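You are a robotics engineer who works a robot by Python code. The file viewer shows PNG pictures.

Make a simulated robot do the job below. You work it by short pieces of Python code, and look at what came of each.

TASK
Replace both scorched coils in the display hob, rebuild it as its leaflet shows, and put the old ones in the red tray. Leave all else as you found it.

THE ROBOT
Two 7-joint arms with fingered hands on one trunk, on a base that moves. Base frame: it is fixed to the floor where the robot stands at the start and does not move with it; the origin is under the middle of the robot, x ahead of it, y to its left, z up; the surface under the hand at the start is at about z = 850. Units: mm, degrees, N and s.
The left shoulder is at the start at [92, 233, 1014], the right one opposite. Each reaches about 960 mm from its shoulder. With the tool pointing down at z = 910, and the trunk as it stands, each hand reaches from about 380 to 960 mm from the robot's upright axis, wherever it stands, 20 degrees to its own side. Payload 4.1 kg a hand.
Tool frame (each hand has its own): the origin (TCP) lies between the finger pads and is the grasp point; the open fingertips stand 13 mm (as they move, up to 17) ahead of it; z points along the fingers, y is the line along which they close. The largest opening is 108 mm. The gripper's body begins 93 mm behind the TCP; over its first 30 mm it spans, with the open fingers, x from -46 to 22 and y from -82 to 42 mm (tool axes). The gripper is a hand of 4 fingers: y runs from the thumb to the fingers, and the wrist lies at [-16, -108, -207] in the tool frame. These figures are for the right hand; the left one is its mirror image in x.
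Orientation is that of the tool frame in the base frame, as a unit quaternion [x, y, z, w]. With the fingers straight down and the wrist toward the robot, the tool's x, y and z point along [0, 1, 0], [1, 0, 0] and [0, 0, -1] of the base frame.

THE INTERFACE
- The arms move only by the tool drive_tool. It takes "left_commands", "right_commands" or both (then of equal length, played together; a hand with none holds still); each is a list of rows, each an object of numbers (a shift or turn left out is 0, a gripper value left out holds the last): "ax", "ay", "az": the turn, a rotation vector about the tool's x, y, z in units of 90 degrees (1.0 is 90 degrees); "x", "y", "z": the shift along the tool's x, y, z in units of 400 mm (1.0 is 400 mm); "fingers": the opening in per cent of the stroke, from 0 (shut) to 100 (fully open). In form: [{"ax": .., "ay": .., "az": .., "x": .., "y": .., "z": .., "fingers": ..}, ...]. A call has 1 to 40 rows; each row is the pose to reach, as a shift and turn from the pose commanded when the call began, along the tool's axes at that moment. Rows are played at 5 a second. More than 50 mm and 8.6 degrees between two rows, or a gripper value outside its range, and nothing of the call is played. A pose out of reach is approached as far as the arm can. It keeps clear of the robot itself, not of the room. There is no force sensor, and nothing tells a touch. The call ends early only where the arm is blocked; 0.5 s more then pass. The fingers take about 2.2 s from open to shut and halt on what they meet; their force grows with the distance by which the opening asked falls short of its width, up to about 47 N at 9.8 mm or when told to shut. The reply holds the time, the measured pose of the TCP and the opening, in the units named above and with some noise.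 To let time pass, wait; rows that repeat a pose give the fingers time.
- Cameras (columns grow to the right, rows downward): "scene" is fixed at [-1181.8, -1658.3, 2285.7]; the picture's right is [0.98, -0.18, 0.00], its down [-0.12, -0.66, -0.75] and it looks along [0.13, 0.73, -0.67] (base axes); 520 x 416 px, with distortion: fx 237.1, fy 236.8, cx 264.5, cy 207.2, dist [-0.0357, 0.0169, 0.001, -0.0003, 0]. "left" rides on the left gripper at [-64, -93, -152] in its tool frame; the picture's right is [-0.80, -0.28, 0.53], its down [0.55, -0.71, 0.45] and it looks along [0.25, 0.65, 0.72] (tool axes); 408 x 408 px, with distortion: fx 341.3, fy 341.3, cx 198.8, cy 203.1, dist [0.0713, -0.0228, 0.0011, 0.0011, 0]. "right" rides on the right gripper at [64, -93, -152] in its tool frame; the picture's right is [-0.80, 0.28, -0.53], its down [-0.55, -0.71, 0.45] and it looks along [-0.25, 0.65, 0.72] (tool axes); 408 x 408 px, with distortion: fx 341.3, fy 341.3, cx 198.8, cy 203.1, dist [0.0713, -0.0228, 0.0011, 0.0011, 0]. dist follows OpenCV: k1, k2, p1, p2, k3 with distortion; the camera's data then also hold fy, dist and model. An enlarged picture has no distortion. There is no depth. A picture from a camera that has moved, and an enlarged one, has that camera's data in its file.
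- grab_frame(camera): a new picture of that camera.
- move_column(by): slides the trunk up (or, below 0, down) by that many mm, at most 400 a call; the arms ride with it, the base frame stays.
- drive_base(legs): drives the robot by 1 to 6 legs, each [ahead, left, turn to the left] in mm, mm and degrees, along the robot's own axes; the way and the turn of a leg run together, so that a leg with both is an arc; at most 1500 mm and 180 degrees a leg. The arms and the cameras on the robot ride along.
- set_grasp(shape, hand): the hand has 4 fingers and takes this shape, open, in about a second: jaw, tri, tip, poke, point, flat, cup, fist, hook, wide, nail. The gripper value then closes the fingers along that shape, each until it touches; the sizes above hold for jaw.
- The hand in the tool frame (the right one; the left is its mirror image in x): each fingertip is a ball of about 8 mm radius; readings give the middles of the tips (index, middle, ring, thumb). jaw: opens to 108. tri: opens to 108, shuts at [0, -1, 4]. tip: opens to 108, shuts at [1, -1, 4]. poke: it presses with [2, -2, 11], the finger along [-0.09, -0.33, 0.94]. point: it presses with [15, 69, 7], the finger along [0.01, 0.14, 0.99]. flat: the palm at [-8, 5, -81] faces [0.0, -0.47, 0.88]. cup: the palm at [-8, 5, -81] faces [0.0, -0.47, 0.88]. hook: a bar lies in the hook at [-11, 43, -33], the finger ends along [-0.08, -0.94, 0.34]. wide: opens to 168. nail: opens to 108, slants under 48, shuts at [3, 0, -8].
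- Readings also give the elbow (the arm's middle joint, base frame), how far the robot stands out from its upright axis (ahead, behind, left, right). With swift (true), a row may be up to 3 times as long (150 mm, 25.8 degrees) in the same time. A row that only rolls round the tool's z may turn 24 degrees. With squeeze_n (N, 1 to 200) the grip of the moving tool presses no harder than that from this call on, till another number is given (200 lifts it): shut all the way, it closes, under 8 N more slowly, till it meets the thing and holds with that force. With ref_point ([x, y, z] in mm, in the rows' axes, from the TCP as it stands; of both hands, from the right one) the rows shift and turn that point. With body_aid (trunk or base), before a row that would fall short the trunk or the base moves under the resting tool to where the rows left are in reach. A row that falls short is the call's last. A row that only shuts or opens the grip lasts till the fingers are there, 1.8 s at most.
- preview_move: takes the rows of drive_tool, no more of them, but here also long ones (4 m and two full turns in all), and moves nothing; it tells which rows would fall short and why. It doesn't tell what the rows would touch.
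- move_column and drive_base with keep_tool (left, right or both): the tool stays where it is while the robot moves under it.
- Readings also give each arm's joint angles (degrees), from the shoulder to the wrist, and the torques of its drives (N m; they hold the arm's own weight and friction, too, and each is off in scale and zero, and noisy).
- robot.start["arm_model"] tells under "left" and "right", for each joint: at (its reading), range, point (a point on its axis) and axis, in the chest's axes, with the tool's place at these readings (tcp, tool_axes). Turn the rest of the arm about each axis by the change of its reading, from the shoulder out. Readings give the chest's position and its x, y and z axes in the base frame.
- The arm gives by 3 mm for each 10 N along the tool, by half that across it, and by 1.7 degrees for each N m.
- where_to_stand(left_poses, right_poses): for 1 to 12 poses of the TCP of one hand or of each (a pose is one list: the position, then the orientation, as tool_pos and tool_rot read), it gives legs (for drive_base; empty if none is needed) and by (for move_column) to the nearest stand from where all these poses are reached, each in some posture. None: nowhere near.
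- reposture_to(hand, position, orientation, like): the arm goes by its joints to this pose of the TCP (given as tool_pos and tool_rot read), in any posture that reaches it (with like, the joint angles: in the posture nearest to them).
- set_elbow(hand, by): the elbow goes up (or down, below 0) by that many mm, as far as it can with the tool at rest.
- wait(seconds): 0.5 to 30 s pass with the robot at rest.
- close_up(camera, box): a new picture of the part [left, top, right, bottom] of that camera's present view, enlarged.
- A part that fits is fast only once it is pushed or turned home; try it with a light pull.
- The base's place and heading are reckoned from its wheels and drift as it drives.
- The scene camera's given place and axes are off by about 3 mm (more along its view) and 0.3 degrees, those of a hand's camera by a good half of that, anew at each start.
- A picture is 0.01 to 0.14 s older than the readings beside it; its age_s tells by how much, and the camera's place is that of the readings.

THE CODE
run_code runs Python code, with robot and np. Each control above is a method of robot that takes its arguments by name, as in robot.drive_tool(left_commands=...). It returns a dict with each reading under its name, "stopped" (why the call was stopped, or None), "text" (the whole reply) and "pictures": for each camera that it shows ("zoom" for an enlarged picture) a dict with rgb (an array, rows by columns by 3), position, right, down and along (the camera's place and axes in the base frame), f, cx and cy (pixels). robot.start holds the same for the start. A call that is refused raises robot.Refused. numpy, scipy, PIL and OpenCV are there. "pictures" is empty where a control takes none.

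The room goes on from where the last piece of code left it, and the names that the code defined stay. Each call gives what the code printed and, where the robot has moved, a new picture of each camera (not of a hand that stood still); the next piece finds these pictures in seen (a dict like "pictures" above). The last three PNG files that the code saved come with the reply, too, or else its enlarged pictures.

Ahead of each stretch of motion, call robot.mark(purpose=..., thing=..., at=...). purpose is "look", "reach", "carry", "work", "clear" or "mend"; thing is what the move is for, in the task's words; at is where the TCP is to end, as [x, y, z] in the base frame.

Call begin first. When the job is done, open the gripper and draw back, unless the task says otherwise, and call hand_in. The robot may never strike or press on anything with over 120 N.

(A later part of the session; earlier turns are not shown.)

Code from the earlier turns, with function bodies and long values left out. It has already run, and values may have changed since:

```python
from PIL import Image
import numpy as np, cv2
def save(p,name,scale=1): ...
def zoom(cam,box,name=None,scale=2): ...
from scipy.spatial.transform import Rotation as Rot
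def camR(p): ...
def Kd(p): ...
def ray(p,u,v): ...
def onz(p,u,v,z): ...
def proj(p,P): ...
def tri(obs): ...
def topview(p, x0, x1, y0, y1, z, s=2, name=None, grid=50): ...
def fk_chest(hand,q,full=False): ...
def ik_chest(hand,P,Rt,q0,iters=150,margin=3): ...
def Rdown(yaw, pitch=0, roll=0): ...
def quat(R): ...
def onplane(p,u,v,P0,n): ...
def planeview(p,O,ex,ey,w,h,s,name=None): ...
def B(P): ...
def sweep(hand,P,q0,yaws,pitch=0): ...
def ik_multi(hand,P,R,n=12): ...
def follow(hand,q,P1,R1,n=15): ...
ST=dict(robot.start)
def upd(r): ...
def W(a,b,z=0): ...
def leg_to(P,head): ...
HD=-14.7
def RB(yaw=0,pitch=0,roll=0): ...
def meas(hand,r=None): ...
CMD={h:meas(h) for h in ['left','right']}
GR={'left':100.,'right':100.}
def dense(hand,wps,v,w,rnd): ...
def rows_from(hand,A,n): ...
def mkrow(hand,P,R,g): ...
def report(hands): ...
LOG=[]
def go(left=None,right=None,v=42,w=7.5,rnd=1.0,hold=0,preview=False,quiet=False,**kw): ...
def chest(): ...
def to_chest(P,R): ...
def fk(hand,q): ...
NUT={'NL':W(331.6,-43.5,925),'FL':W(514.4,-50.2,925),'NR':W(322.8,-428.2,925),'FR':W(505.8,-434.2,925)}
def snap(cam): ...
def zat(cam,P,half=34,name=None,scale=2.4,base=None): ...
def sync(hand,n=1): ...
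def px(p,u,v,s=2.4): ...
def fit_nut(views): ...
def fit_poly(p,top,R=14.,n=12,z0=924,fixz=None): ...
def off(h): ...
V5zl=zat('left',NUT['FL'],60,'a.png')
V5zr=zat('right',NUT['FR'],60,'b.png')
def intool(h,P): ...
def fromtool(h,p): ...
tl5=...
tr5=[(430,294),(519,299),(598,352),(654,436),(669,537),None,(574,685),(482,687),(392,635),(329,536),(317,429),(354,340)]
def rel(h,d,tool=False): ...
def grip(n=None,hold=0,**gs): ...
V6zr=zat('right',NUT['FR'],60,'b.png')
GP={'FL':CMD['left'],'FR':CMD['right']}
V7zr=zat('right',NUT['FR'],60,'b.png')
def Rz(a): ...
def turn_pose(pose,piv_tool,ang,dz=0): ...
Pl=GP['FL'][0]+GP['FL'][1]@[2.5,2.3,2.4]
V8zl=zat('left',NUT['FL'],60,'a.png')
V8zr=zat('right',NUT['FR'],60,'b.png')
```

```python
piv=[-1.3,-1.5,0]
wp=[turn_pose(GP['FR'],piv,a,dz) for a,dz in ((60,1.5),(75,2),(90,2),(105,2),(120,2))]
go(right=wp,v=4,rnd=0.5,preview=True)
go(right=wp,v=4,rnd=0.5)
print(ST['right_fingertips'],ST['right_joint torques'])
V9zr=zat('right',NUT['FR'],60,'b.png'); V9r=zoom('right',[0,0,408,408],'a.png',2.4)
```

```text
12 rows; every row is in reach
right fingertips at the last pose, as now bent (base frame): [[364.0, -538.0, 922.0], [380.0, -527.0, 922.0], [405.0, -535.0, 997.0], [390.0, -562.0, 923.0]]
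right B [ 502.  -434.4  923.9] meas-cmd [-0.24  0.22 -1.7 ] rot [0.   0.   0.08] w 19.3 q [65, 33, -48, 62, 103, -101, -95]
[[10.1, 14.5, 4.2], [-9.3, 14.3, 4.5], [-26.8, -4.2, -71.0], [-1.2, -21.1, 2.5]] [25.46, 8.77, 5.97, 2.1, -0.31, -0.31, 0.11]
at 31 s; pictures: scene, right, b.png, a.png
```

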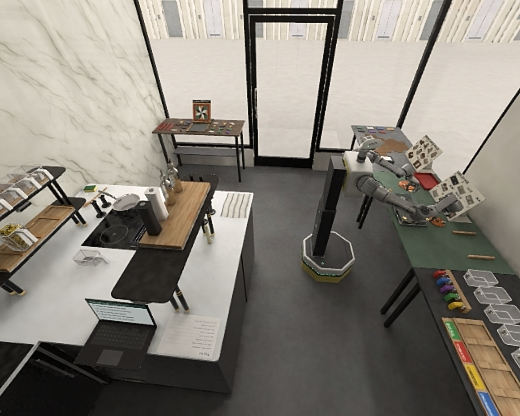

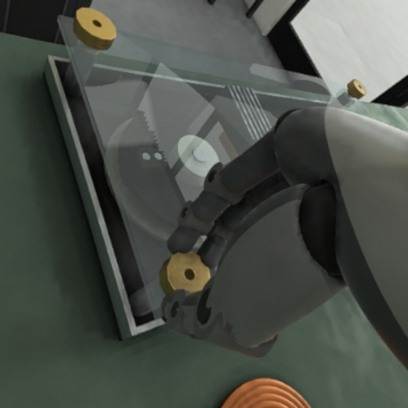

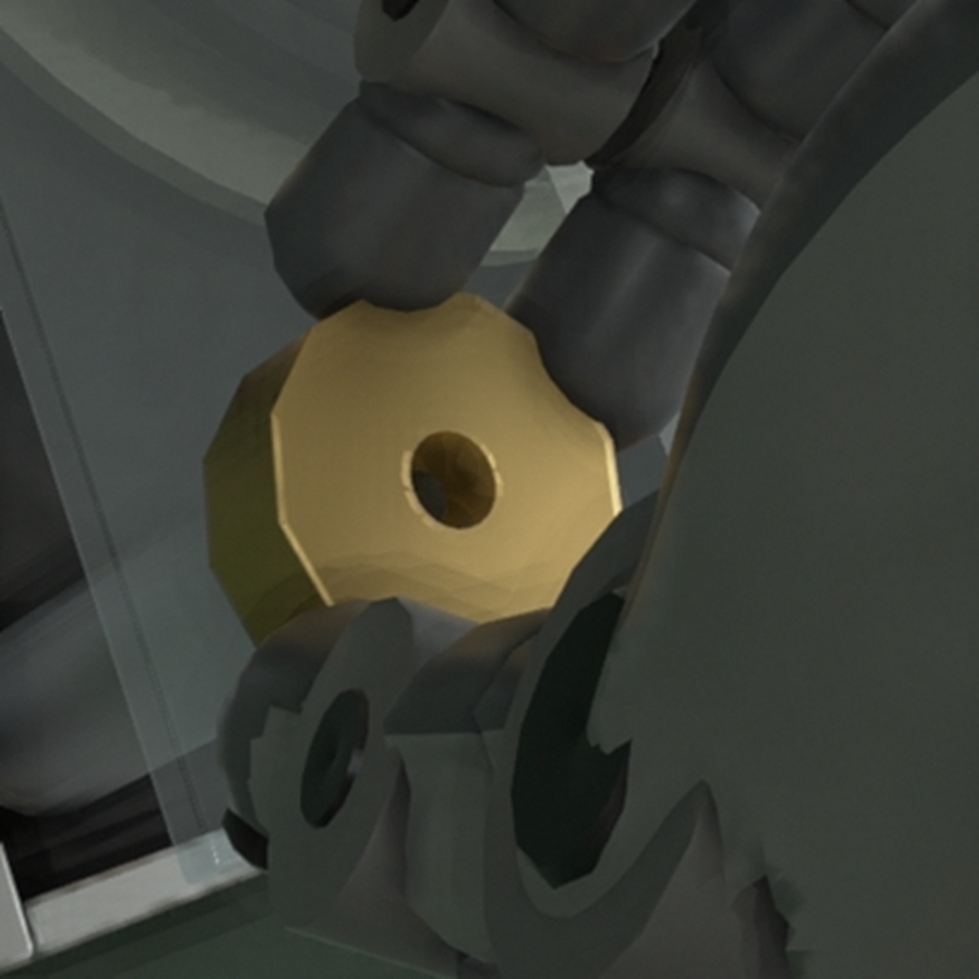

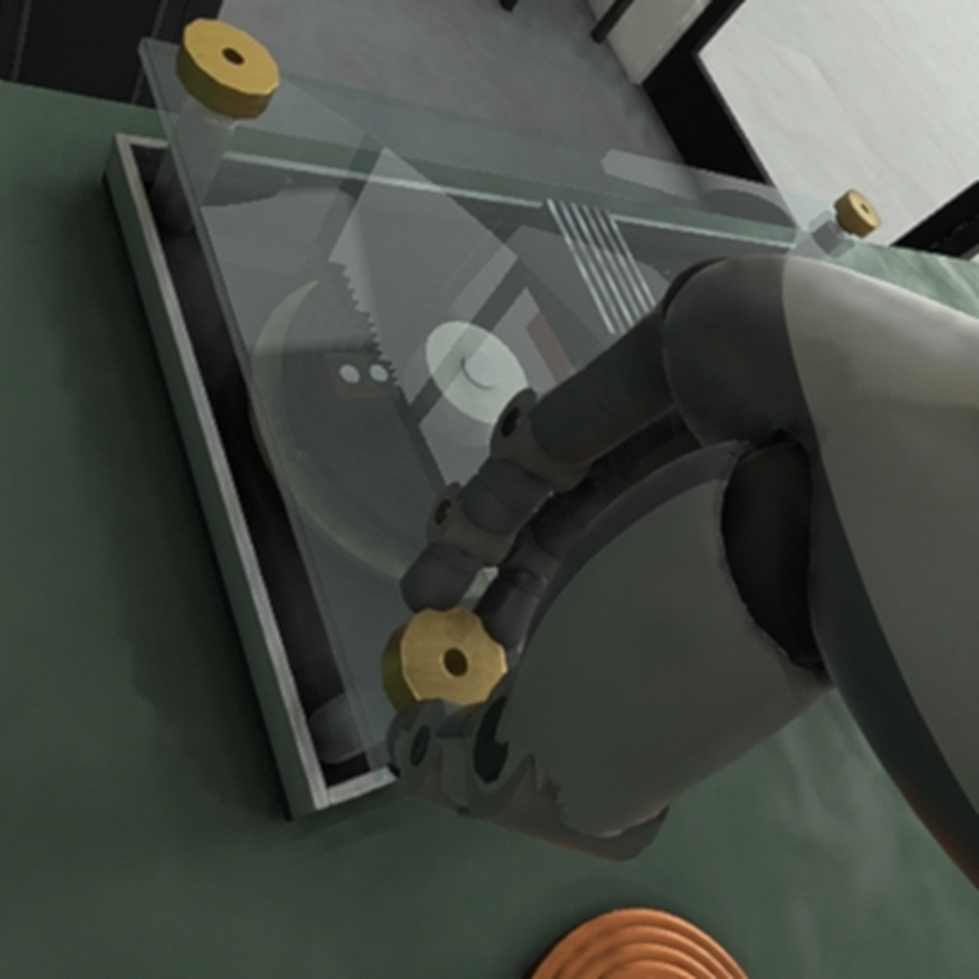

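```python
def crop(p,u,v,h=30,s=7,sc=2.4,gain=True):
    uu,vv=(u+0.5)/sc-0.5,(v+0.5)/sc-0.5
    M=np.array([[s,0,(h-uu)*s],[0,s,(h-vv)*s]],float)
    im=cv2.warpAffine(p['rgb'],M,(2*h*s,2*h*s),flags=cv2.INTER_CUBIC).astype(float)
    if gain: im=255*(np.clip(im/np.percentile(im,98),0,1))**0.6
    im=np.ascontiguousarray(im.clip(0,255).astype(np.uint8))
    for k in range(0,2*h*s,70): cv2.line(im,(k,0),(k,8),(255,0,0),1); cv2.line(im,(0,k),(8,k),(255,0,0),1)
    cv2.drawMarker(im,(h*s,h*s),(0,255,0),0,12,1)
    return im
ims=[crop(V5zr,501,485),crop(V6zr,502,489),crop(V7zr,508,488),crop(V8zr,475,518),crop(V9zr,454,480),crop(V9zr,454,480,gain=False)]
Image.fromarray(np.vstack([np.hstack(ims[:3]),np.hstack(ims[3:])])).save('a.png')
zoom('right',[60,0,130,70],'b.png',2.4);zoom('right',[322,55,392,125],'c.png',2.4)
```

```text
at 31 s; pictures: a.png, b.png, c.png
```

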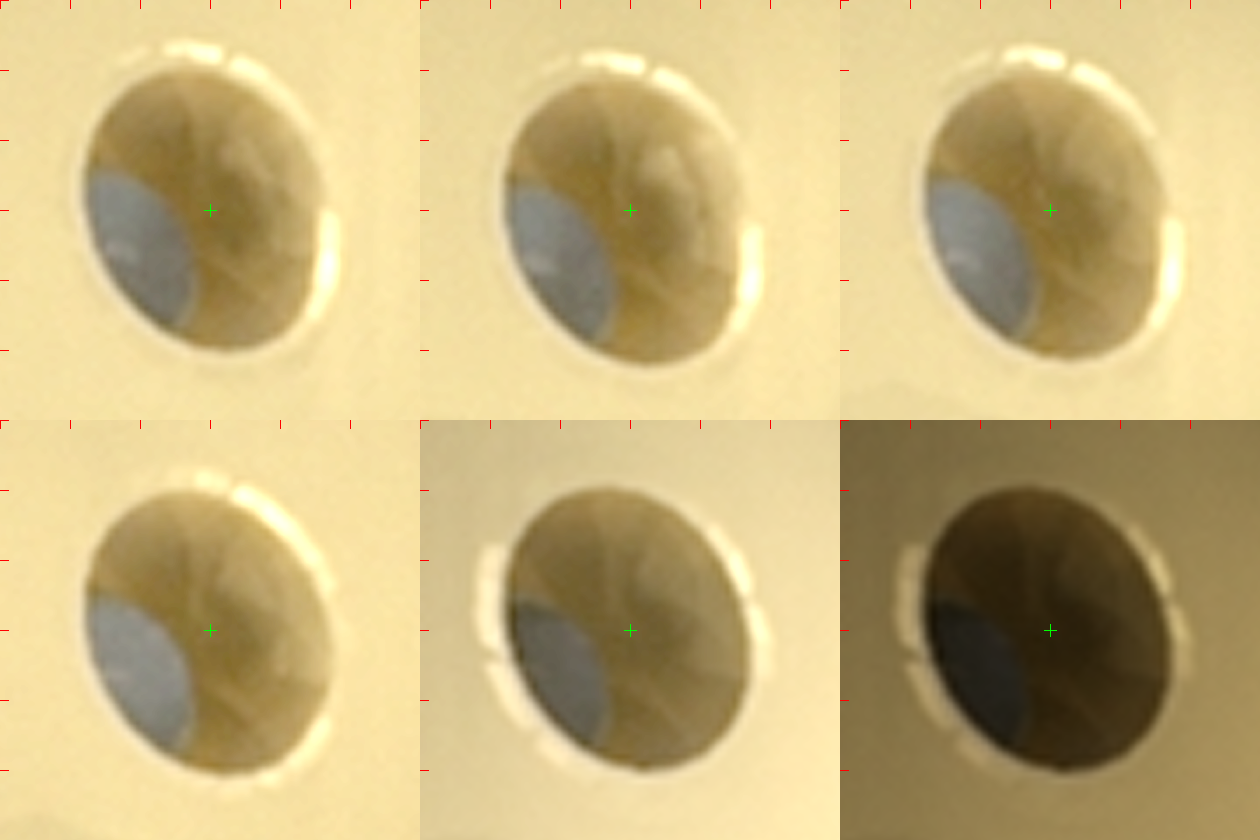

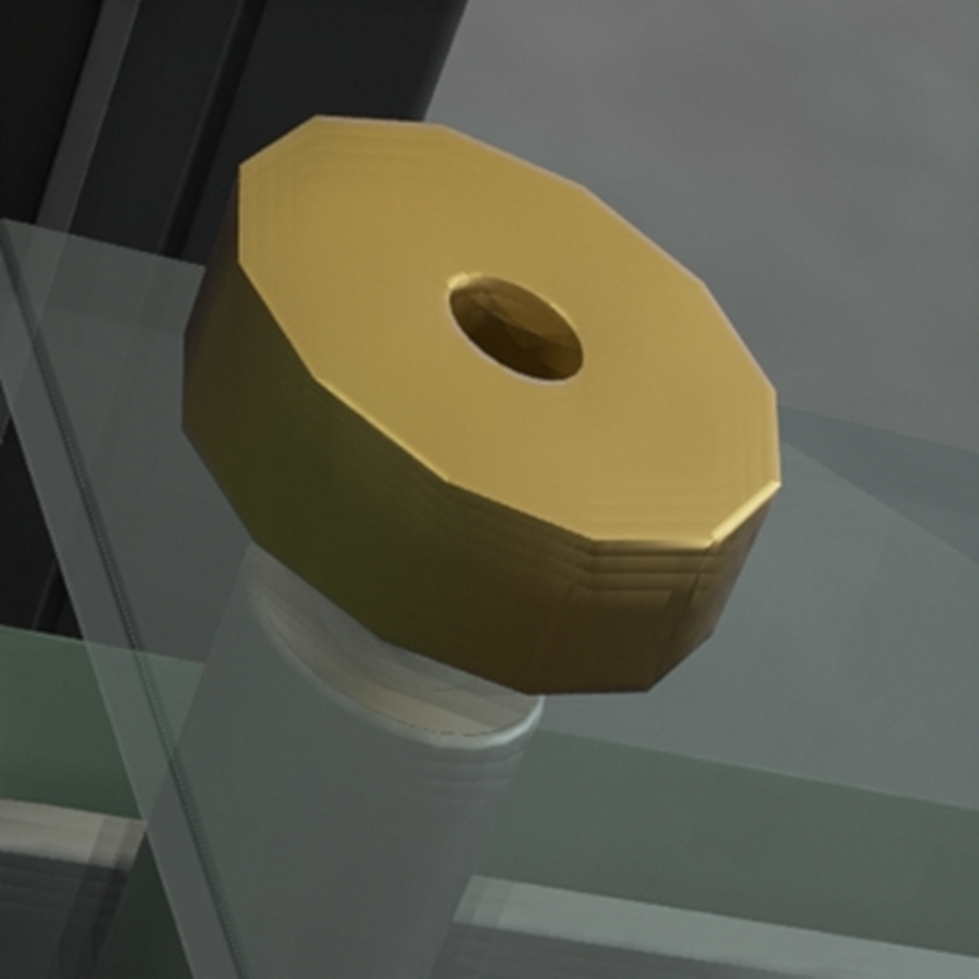

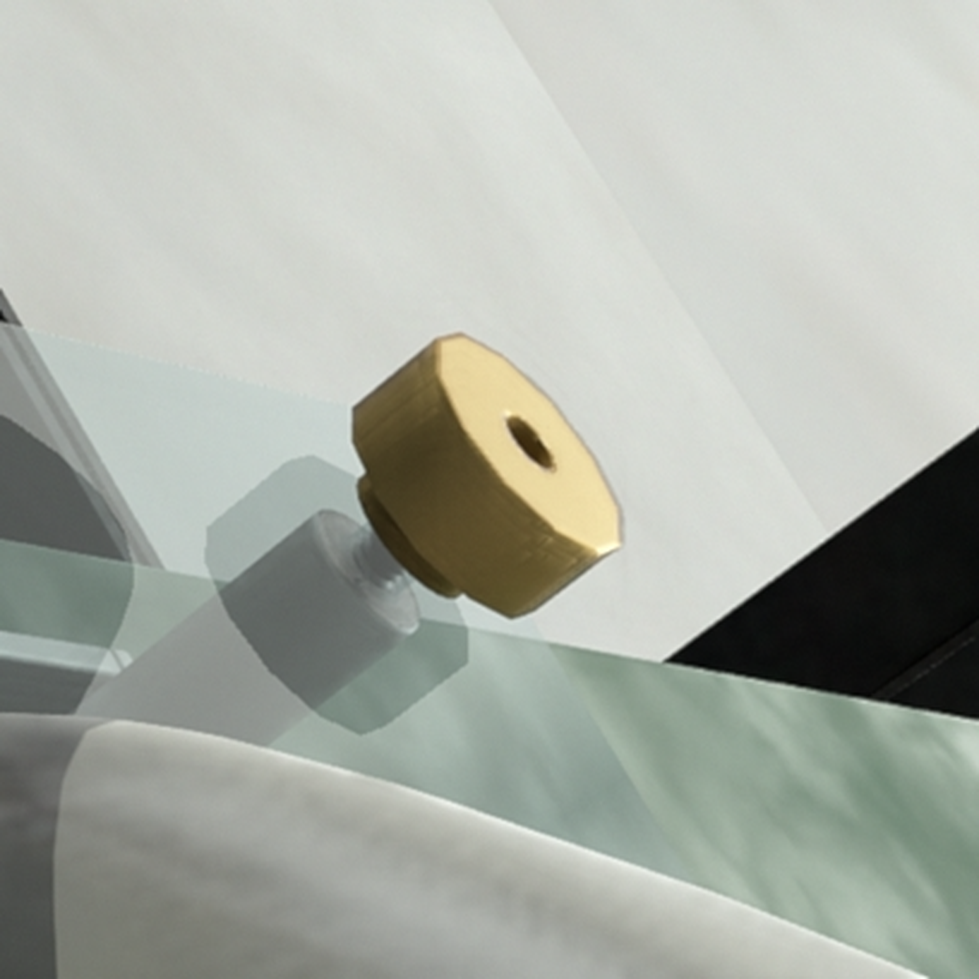

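```python
COR={'left':np.array([3.4,3.0,2.9]),'right':np.array([-1.5,-1.8,-1.2])}
tl8=[(471,311),(563,307),(641,359),(672,453),(660,562),(594,664),(500,717),(403,713),(333,646),(308,558),(328,455),(386,365)]
x,e=fit_poly(V8zl,tl8); nl=intool('left',x[:3])+COR['left']; print(x,e,nl)
def yaw_of(R): 
    return (np.degrees(np.arctan2(R[1,1],R[0,1]))-HD+180)%360-180
def ease(n):
    w=np.minimum(np.minimum(np.arange(1,n+1),np.arange(n,0,-1)),2.).astype(float); return np.cumsum(w)/w.sum()
def play(poses,quiet=False,**kw):
    n=max(len(p) for p in poses.values())
    for h in poses: poses[h]=poses[h]+[poses[h][-1]]*(n-len(poses[h]))
    for s in range(0,n,40):
        r=upd(robot.drive_tool(**{h+'_commands':[mkrow(h,*p) for p in poses[h][s:s+40]] for h in poses},**kw))
        for h in poses:
            p=poses[h][s:s+40][-1]; CMD[h]=(p[0].copy(),p[1].copy()); GR[h]=float(p[2])
        LOG.append({k:v_ for k,v_ in r.items() if k!='pictures'})
        if r.get('stopped'): print(r['text']); raise RuntimeError('stopped')
    if not quiet: report(poses.keys())
    return r
def roll_rows(P0,P1,y0,y1,g,n):
    return [(np.array(P0)+(np.array(P1)-np.array(P0))*s,RB(y0+(y1-y0)*s),g) for s in ease(n)]
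AX={'FR':GP['FR'][0]+GP['FR'][1]@[-1.3,-1.5,0.3],'FL':CMD['left'][0]+CMD['left'][1]@[nl[0],nl[1],0.0]}
print(B(AX['FR']),B(AX['FL']),yaw_of(CMD['left'][1]),yaw_of(CMD['right'][1]))
for h,k,y0,y1 in [('left','FL',-15,-135),('right','FR',135,-45)]:
    rows=[mkrow(h,*p) for p in roll_rows(CMD[h][0],AX[k],y0,y1,35,11)]
    print(robot.preview_move(**{h+'_commands':rows})['text'])
```

```text
[ 478.96 -175.65  925.78   -0.8 ] 0.75 [ 1.65 -0.99  1.01]
[ 504.3 -434.7  923.3] [511.5 -50.2 922.6] -14.999999999999972 135.0
every row is in reach
left fingertips at the last pose, as now bent (base frame): [[454.0, -180.0, 920.0], [464.0, -197.0, 920.0], [503.0, -193.0, 983.0], [509.0, -161.0, 921.0]]
right hand would fall short: row 11 (row 11: joint 6, 7 at its end (1 is at the shoulder); short by 2.0 mm and 88.0 degrees; another posture of the arm reaches the last pose; with body_aid the robot looks for a place from which the rows are in reach)
right fingertips at the last pose, as now bent (base frame): [[397.0, -553.0, 919.0], [381.0, -563.0, 919.0], [356.0, -556.0, 994.0], [370.0, -528.0, 920.0]]
at 31 s; pictures: scene
```

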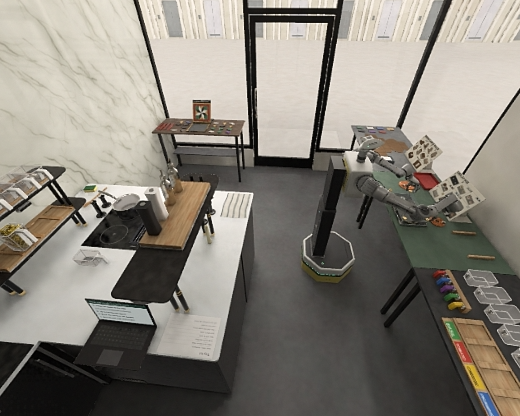

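```python
def mkrows(h,poses):
    rows=[]; prev=np.zeros(3)
    for p in poses:
        r=mkrow(h,*p); rv=np.array([r['ax'],r['ay'],r['az']]); n=np.linalg.norm(rv)
        if n>1e-6:
            alt=rv-4*rv/n
            if np.linalg.norm(alt-prev)<np.linalg.norm(rv-prev): rv=alt
        r['ax'],r['ay'],r['az']=[float(a) for a in rv]; prev=rv; rows.append(r)
    return rows
def play(poses,quiet=False,**kw):
    n=max(len(p) for p in poses.values())
    for h in poses: poses[h]=poses[h]+[poses[h][-1]]*(n-len(poses[h]))
    for s in range(0,n,40):
        r=upd(robot.drive_tool(**{h+'_commands':mkrows(h,poses[h][s:s+40]) for h in poses},**kw))
        for h in poses:
            p=poses[h][s:s+40][-1]; CMD[h]=(p[0].copy(),p[1].copy()); GR[h]=float(p[2])
        LOG.append({k:v_ for k,v_ in r.items() if k!='pictures'})
        if r.get('stopped'): print(r['text']); raise RuntimeError('stopped')
    if not quiet: report(poses.keys())
    return r
t=robot.preview_move(right_commands=mkrows('right',roll_rows(CMD['right'][0],AX['FR'],135,-45,35,11)))['text']; print(t)
assert 'every row' in t
robot.mark(purpose='work',thing='unscrew the far nuts',at=AX['FR'].tolist())
# let go and centre on the stud
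play({'right':[(CMD['right'][0]-[0,0,1.5],RB(135),35)]*2+[(AX['FR'],RB(135),35)],'left':[(CMD['left'][0],RB(-15),38)]*2+[(AX['FL'],RB(-15),35)]})
play({'right':roll_rows(AX['FR'],AX['FR'],135,-45,35,11),'left':roll_rows(AX['FL'],AX['FL'],-15,-135,35,11)})
print(ST['t'])
V10zl=zat('left',NUT['FL'],60,'a.png'); V10zr=zat('right',NUT['FR'],60,'b.png')
```

```text
every row is in reach
right fingertips at the last pose, as now bent (base frame): [[397.0, -553.0, 919.0], [381.0, -563.0, 919.0], [356.0, -556.0, 994.0], [370.0, -528.0, 920.0]]
right B [ 505.2 -436.1  924.4] meas-cmd [ 0.48 -1.64  1.1 ] rot [-0.14  0.08 -0.03] w 37.8 q [65, 33, -48, 61, 102, -101, -96]
left B [510.4 -48.9 923.1] meas-cmd [-0.73  1.53  0.5 ] rot [-0.2  -0.12  0.11] w 38.7 q [45, 53, -54, 109, 39, -64, 50]
right B [ 502.6 -435.2  923.1] meas-cmd [-1.82 -0.04 -0.2 ] rot [ 0.28 -0.16 -0.03] w 39.9 q [43, 23, -43, 98, 9, -113, 91]
left B [511.  -49.3 924.8] meas-cmd [-0.23  0.93  2.2 ] rot [-0.21 -0.14 -0.05] w 39.0 q [67, 38, -55, 59, 109, -100, -102]
34.5
at 35 s; pictures: scene, right, left, a.png, b.png
```

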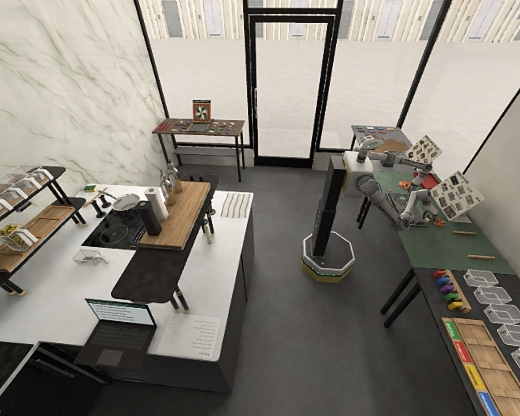

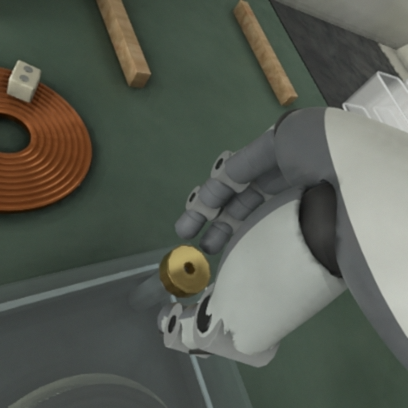

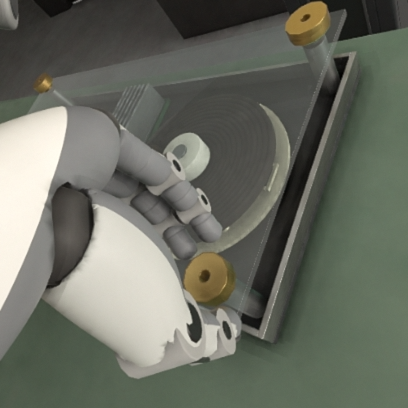

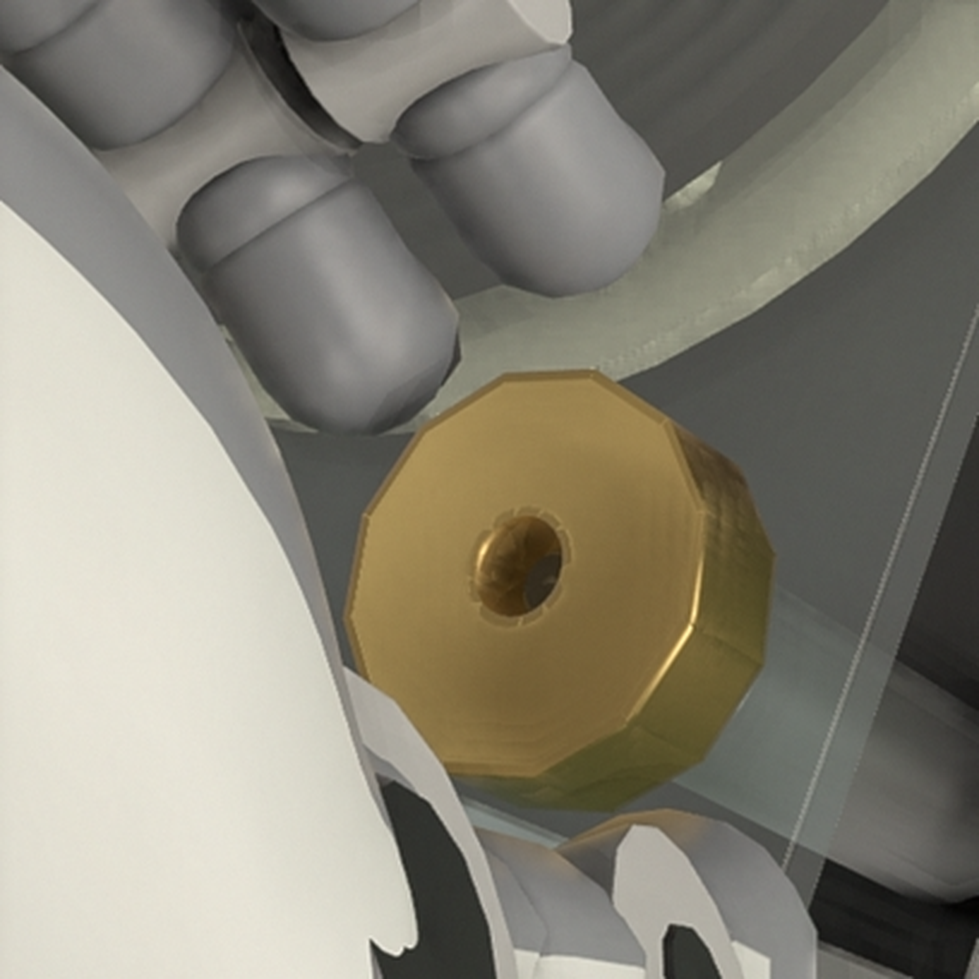

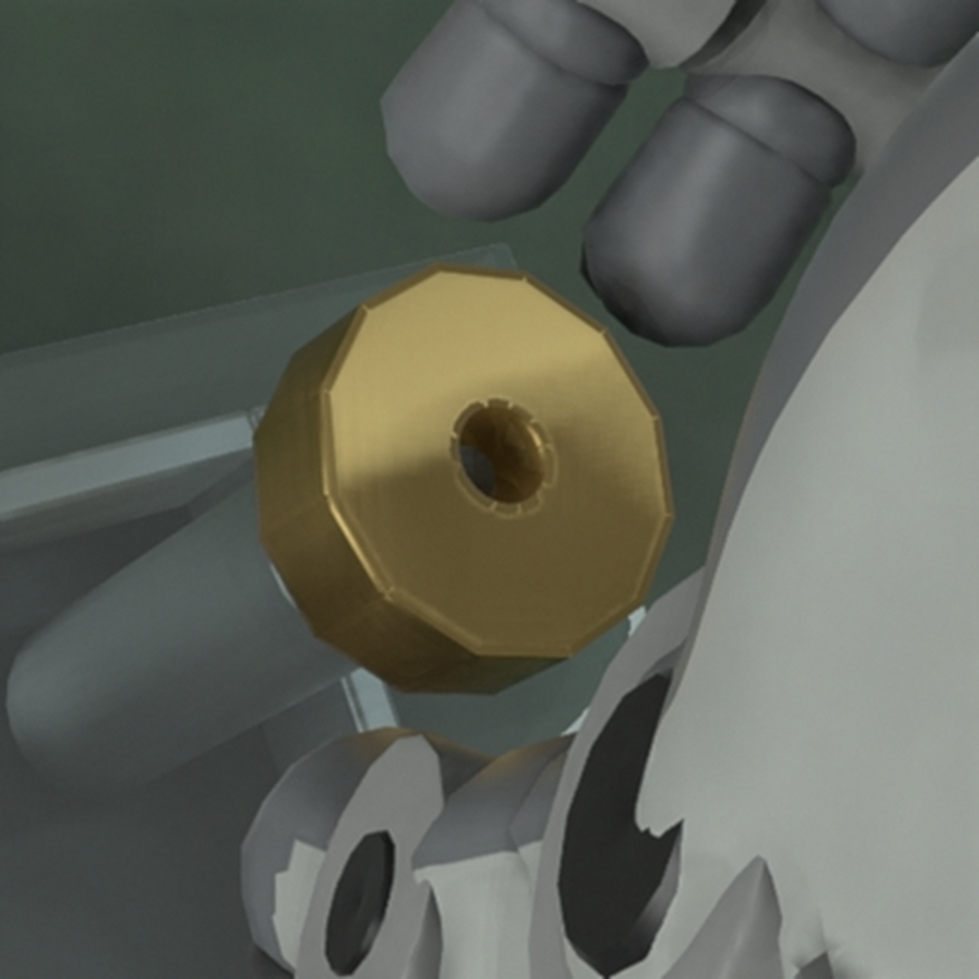

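```python
tl10=[(503,371),(596,369),(674,421),(707,515),(695,623),(628,725),(533,778),None,None,(343,618),(363,514),(421,424)]
tr10=[(436,263),(526,273),(607,329),(661,418),(675,516),(644,604),(571,659),(477,656),(386,598),(326,496),(320,391),(361,305)]
for h,p,t in [('left',V10zl,tl10),('right',V10zr,tr10)]:
    x,e=fit_poly(p,t); print(h,B(x[:3]),e,intool(h,x[:3]),intool(h,x[:3])+COR[h])
for l in LOG:
    print(l['t'],l['left_tool_pos'],l['right_tool_pos'],l['chest position'],np.array(l['chest axes'])[2])
```

```text
left [513.1 -46.8 925.5] 0.67 [-0.33 -3.25 -0.72] [ 3.07 -0.25  2.18]
right [ 506.1 -435.3  923.2] 0.42 [ 2.46  2.56 -0.07] [ 0.96  0.76 -1.27]
9.7 [486.3, -175.4, 1056.6] [36.1, -831.3, 1276.9] [-228.3, -214.2, 1252.9] [ 0. -0.  1.]
18.6 [480.7, -174.6, 967.0] [379.7, -543.4, 964.9] [-226.0, -214.3, 1253.8] [ 0. -0.  1.]
20.1 [479.7, -177.1, 926.2] [382.9, -544.0, 928.7] [-226.1, -214.4, 1253.8] [ 0. -0.  1.]
20.6 [479.8, -177.1, 926.3] [382.4, -544.8, 923.2] [-226.0, -214.4, 1253.8] [ 0. -0.  1.]
23.6 [481.8, -176.4, 931.7] [381.6, -545.0, 924.8] [-225.7, -214.8, 1253.8] [ 0. -0.  1.]
25.7 [483.1, -176.5, 923.9] [381.9, -544.9, 925.0] [-225.5, -214.7, 1253.8] [ 0. -0.  1.]
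27.8 [482.9, -176.6, 924.2] [380.5, -544.0, 924.7] [-225.7, -214.7, 1253.8] [ 0. -0.  1.]
30.7 [483.3, -176.1, 923.9] [379.2, -544.9, 923.9] [-225.5, -212.9, 1254.2] [ 0.01 -0.    1.  ]
31.8 [482.5, -173.4, 923.1] [381.8, -547.4, 924.4] [-225.8, -212.9, 1254.1] [ 0. -0.  1.]
34.5 [483.0, -174.0, 924.8] [379.5, -545.8, 923.1] [-225.7, -213.0, 1254.4] [ 0. -0.  1.]
at 35 s; pictures: none, as the robot has not moved
```

```python
COR={'left':np.array([2.8,3.4,2.9]),'right':np.array([-1.7,-1.9,-1.0])}
AX['FL']=AX['FL']+W(1.0,-1.4,-1.3); AX['FR']=AX['FR']+W(0.5,0,0.3)
TURN={'FR':120,'FL':0,'NL':0,'NR':0}
play({'left':[(AX['FL'],RB(-135),35)],'right':[(AX['FR'],RB(-45),35)]},quiet=True)
grip(n=10,left=0,right=0); print(ST['t'])
up=np.array([0,0,1.7])
play({'right':roll_rows(AX['FR'],AX['FR']+up,-45,135,0,12),'left':roll_rows(AX['FL'],AX['FL']+up,-135,45,0,12)})
TURN['FR']+=180;TURN['FL']+=180
for h in ['left','right']: print(ST[h+'_fingertips'],ST[h+'_joint torques'])
V11zl=zat('left',NUT['FL'],60,'a.png'); V11zr=zat('right',NUT['FR'],60,'b.png')
```

```text
left B [510.7 -50.  924. ] meas-cmd [-1.36  1.93  2.7 ] rot [0.06 0.1  0.11] w 19.5 q [67, 37, -55, 58, 108, -100, -102]
right B [ 503.5 -435.3  922.7] meas-cmd [-1.4  -0.32 -0.9 ] rot [0.11 0.03 0.08] w 19.7 q [43, 23, -44, 97, 9, -113, 90]
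  tips [[-9.1, 15.3, 4.4], [8.6, 15.8, 5.3], [27.4, -7.9, -66.0], [0.9, -19.3, 3.6]]
  tips [[10.8, 17.5, 4.8], [-10.2, 16.3, 4.6], [-27.4, -6.5, -66.5], [-1.1, -19.9, 2.5]]
37.1
right B [ 504.7 -435.5  923.8] meas-cmd [-0.3  -0.82 -1.5 ] rot [ 0.    0.   -0.03] w 18.2 q [66, 33, -50, 61, 104, -100, -96]
left B [511.9 -49.8 924.2] meas-cmd [-0.16  1.83  1.2 ] rot [-0.11 -0.2  -0.2 ] w 17.6 q [48, 37, -54, 102, 24, -106, 101]
[[-9.5, 15.3, 4.0], [9.2, 15.3, 4.9], [28.1, -4.5, -70.5], [0.9, -19.3, 3.6]] [17.22, 4.06, 8.41, 5.42, -0.98, 0.51, 0.19]
[[10.1, 16.7, 4.3], [-8.7, 16.2, 5.0], [-28.1, -4.6, -71.0], [-1.5, -19.3, 3.2]] [27.14, 9.17, 7.84, 1.85, -0.42, -0.22, 0.02]
at 40 s; pictures: scene, right, left, a.png, b.png
```

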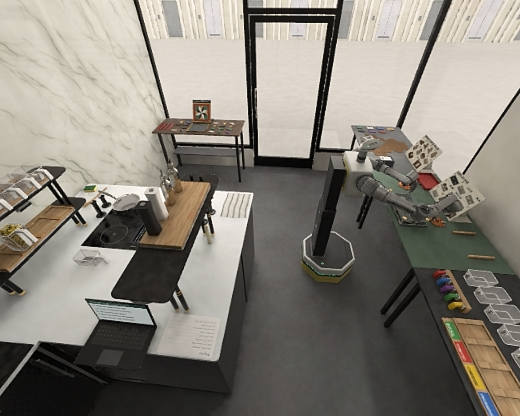

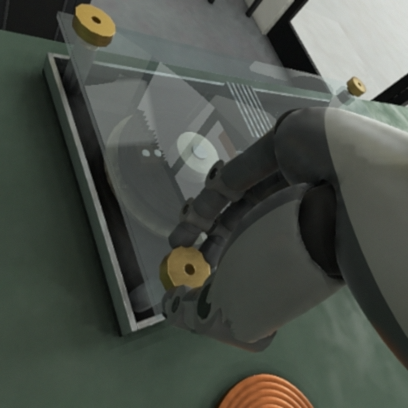

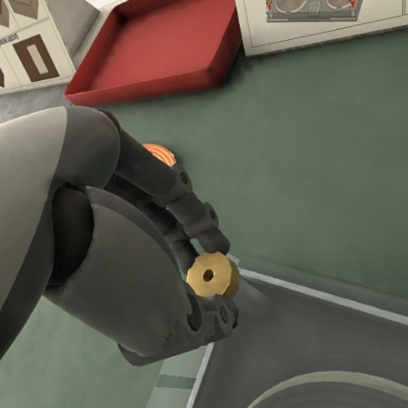

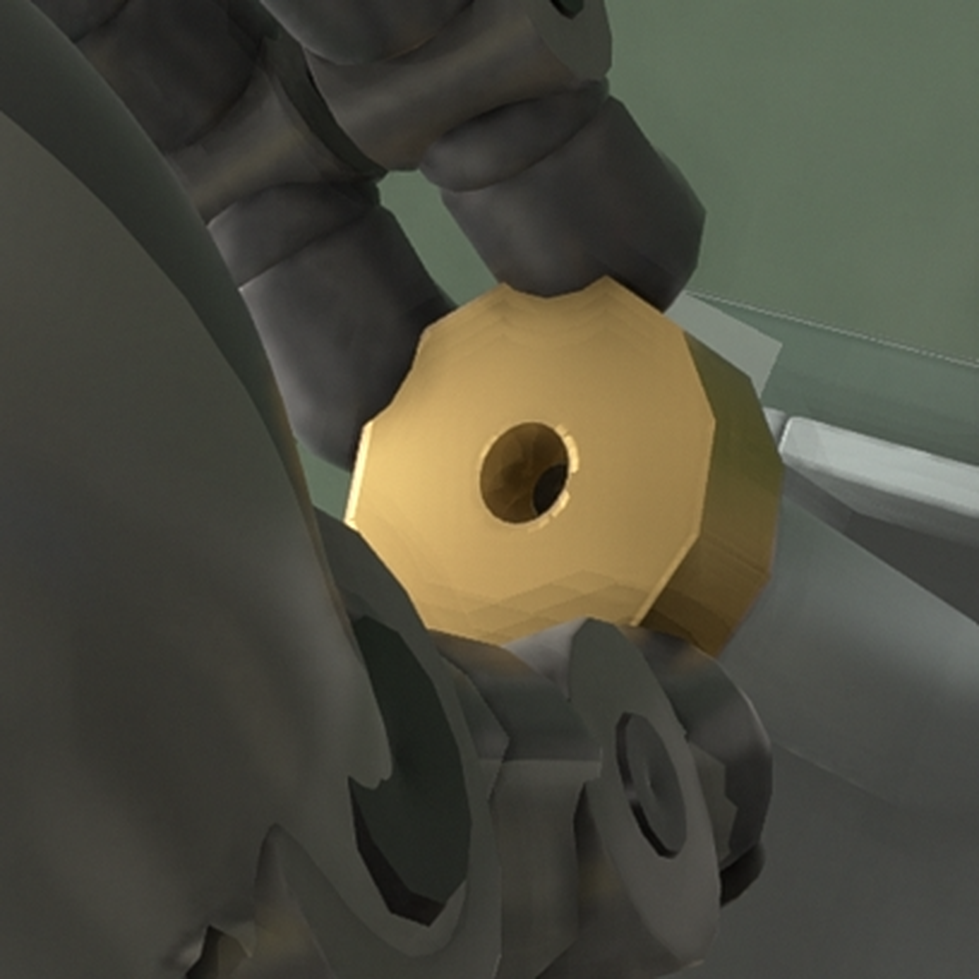

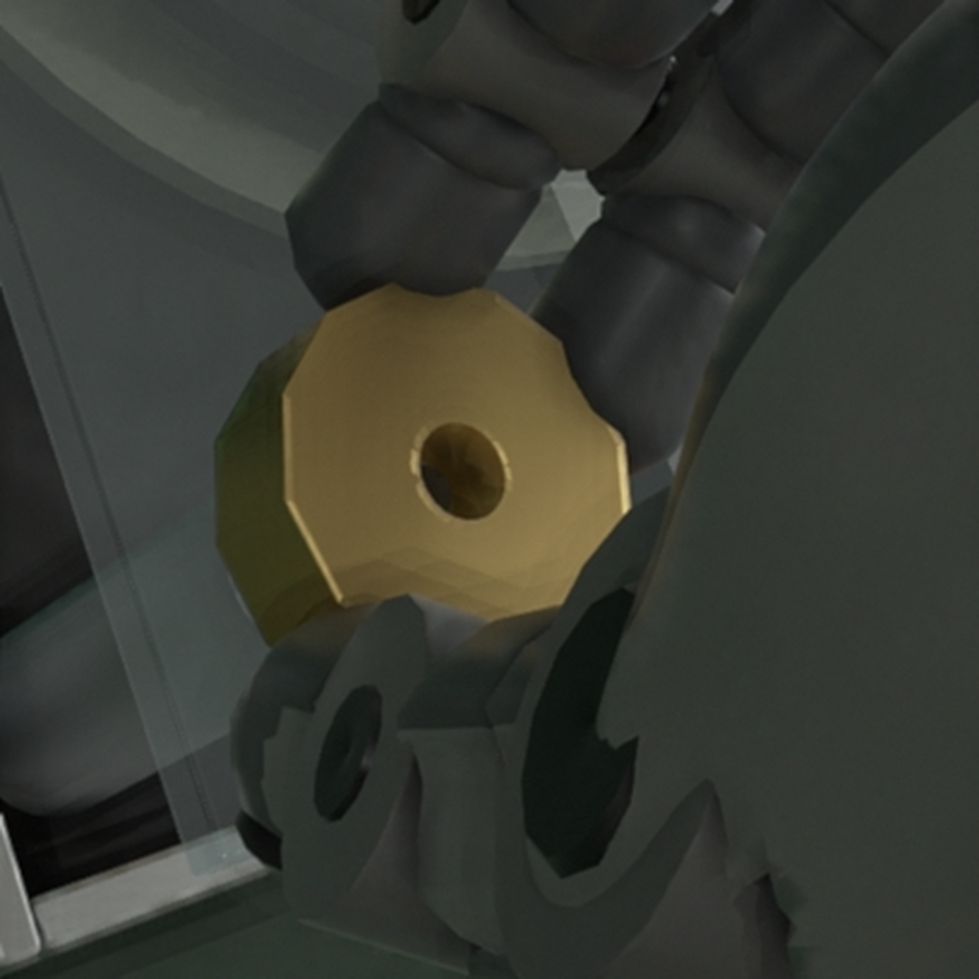

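```python
YW={'left':(-135,45),'right':(-45,135)}
def zof(k): return np.array([0,0,TURN[k]/360*1.0])
BASEZ={'FR':AX['FR']-[0,0,120/360],'FL':AX['FL'].copy()}
def stroke(keys,sign=1,bias=2.0,ang=None,n=12,g=35,sq=10):
    # keys: {hand: nut}; the hands hold their nuts at the end of the last stroke
    ys={h:(YW[h] if sign>0 else YW[h][::-1]) for h in keys}
    cur={h:yaw_of(CMD[h][1]) for h in keys}
    P={h:BASEZ[k]+zof(k) for h,k in keys.items()}
    play({h:[(P[h],RB(cur[h]),g)]*2 for h in keys},quiet=True)
    play({h:roll_rows(P[h],P[h],cur[h],ys[h][0],g,9) for h in keys},quiet=True)
    r=upd(robot.drive_tool(**{h+'_commands':[mkrow(h,*CMD[h],0)] for h in keys},squeeze_n=sq))
    z0={h:meas(h)[0][2] for h in keys}
    for h,k in keys.items(): GR[h]=0; TURN[k]+=sign*(ang or 180)
    play({h:roll_rows(P[h],BASEZ[k]+zof(k)+[0,0,bias],ys[h][0],ys[h][0]+sign*(ang or 180),0,n) for h,k in keys.items()})
    for h,k in keys.items(): print(k,TURN[k],'z0',z0[h],ST[h+'_fingertips'],ST[h+'_joint torques'])
    print('t',ST['t'])
def pair(name='a.png',keys={'left':'FL','right':'FR'},half=60):
    ps={h:zat(h,fromtool(h,[0,0,0]),half) for h in keys}
    Image.fromarray(np.hstack([cv2.resize(ps[h]['rgb'],None,fx=2,fy=2,interpolation=cv2.INTER_CUBIC) for h in ps])).save(name); return ps
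PP=[pair()]
stroke({'left':'FL','right':'FR'})
PP.append(pair('b.png'))
```

```text
left B [511.4 -50.9 923.9] meas-cmd [-0.86  0.93 -0.4 ] rot [ 0.    0.   -0.05] w 19.0 q [53, 41, -61, 104, 30, -104, 107]
right B [ 504.8 -434.3  926. ] meas-cmd [ 0.1   0.38 -0.6 ] rot [0.05 0.25 0.19] w 19.4 q [66, 33, -51, 61, 105, -100, -96]
FL 360 z0 922.5 [[-9.8, 16.7, 3.9], [10.0, 16.9, 4.2], [26.1, -3.8, -70.6], [1.3, -19.3, 3.9]] [18.86, 4.99, 9.46, 3.08, -1.57, 0.22, 0.12]
FR 480 z0 923.4 [[10.5, 15.8, 4.3], [-9.5, 15.2, 4.0], [-26.8, -3.8, -71.1], [-0.4, -19.7, 3.5]] [29.4, 7.66, 8.19, 1.9, -0.05, 0.26, -0.09]
t 48.6
at 49 s; pictures: scene, a.png, b.png
```

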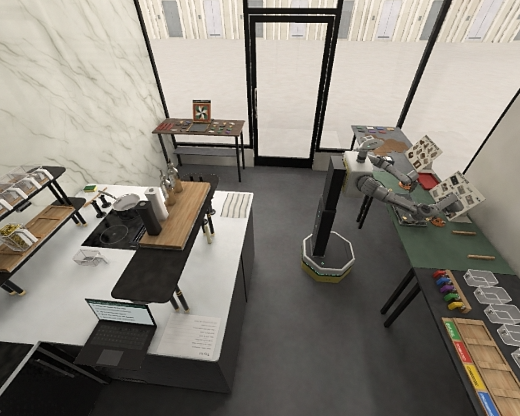

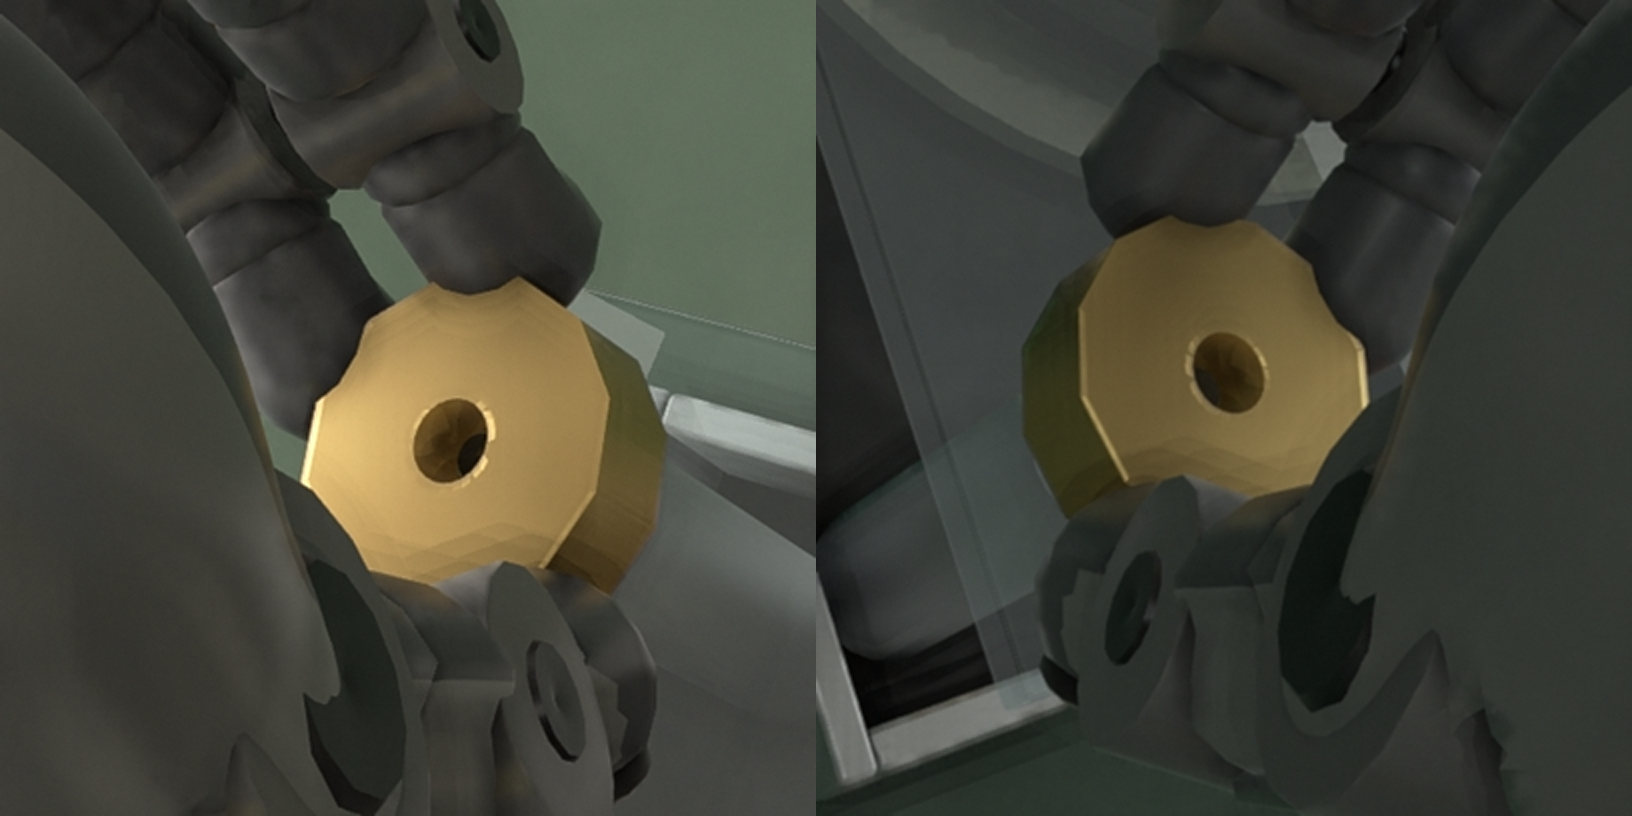

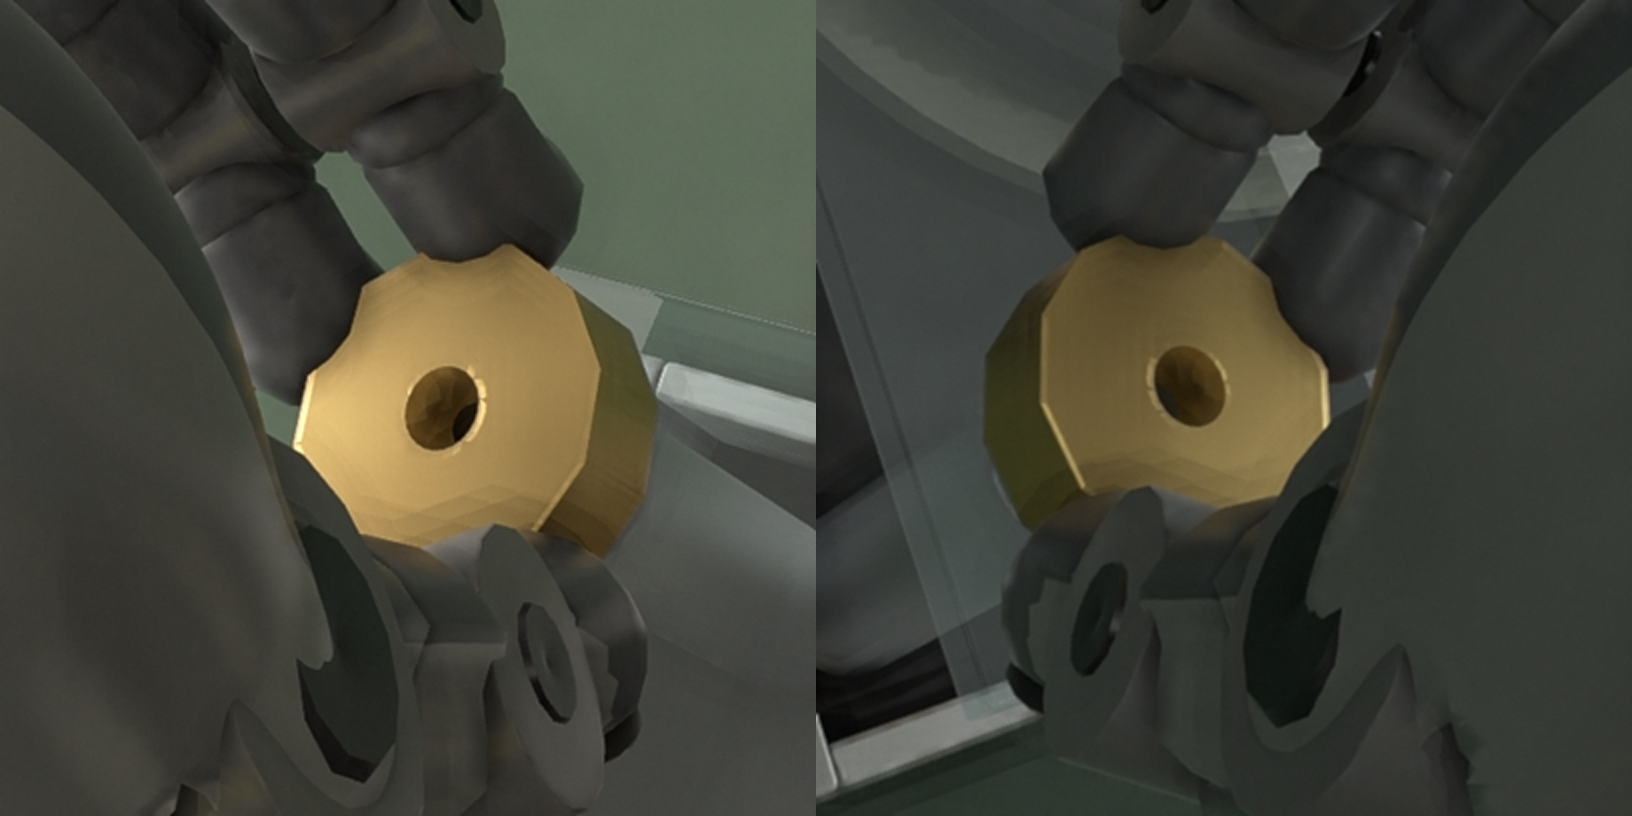

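```python
_r=np.array([-0.798,0.2837,-0.5318]);_d=np.array([-0.5488,-0.7068,0.4463]);_a=np.array([-0.2493,0.648,0.7197])
MOUNT={'right':dict(position=np.array([64,-93,-152.]),right=_r,down=_d,along=_a),
       'left':dict(position=np.array([-64,-93,-152.]),right=_r*[1,-1,-1],down=_d*[-1,1,1],along=_a*[-1,1,1])}
def fix(h,p,pose=None):
    P,R=pose or CMD[h]; q=dict(p); m=MOUNT[h]
    q['position']=P+R@m['position']
    for k in ('right','down','along'): q[k]=R@m[k]
    q['pose']=(P.copy(),R.copy()); q['hand']=h
    return q
BOX={'left':[149,217,269,337],'right':[128,211,248,331]}
def pair(name='a.png',keys=('left','right')):
    ps={h:fix(h,zoom(h,BOX[h])) for h in keys}
    if name: Image.fromarray(np.hstack([cv2.resize(ps[h]['rgb'],None,fx=2,fy=2,interpolation=cv2.INTER_CUBIC) for h in ps])).save(name)
    return ps
Z0=(np.array([0,0,924.]),Rdown(0))
for h,p,t in [('left',V5zl,tl5),('left',V8zl,tl8),('left',V10zl,tl10),('right',V5zr,tr5),('right',V10zr,tr10)]:
    x,e=fit_poly(fix(h,p,Z0),t); print(h,e,Z0[1].T@(x[:3]-Z0[0]))
PP=[pair('a.png')]
stroke({'left':'FL','right':'FR'})
PP.append(pair('b.png'))
```

```text
left 0.81 [ 1.13 -0.57  0.82]
left 0.75 [-0.48 -2.99 -1.1 ]
left 0.64 [ 0.41 -3.04 -1.61]
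right 0.45 [-1.15 -0.4   6.22]
right 0.45 [1.65 1.97 1.81]
left B [512.9 -51.9 923.6] meas-cmd [ 0.34 -0.47 -1.2 ] rot [-0.21 -0.14 -0.05] w 19.7 q [55, 43, -65, 104, 33, -102, 110]
right B [ 504.6 -434.3  926.6] meas-cmd [-0.1   0.38 -0.5 ] rot [ 0.11  0.03 -0.03] w 19.6 q [67, 34, -53, 62, 107, -98, -96]
FL 540 z0 923.7 [[-8.7, 14.4, 3.9], [9.5, 16.6, 4.2], [27.2, -3.5, -70.6], [0.8, -19.5, 3.1]] [19.31, 6.06, 9.68, 3.3, -1.61, -0.85, 0.08]
FR 660 z0 925.3 [[8.6, 15.7, 3.5], [-9.3, 16.8, 5.0], [-27.2, -4.9, -70.7], [-0.8, -18.8, 3.1]] [28.71, 9.69, 7.99, 0.86, -0.87, 0.13, 0.01]
t 58.3
at 58 s; pictures: scene, a.png, b.png
```

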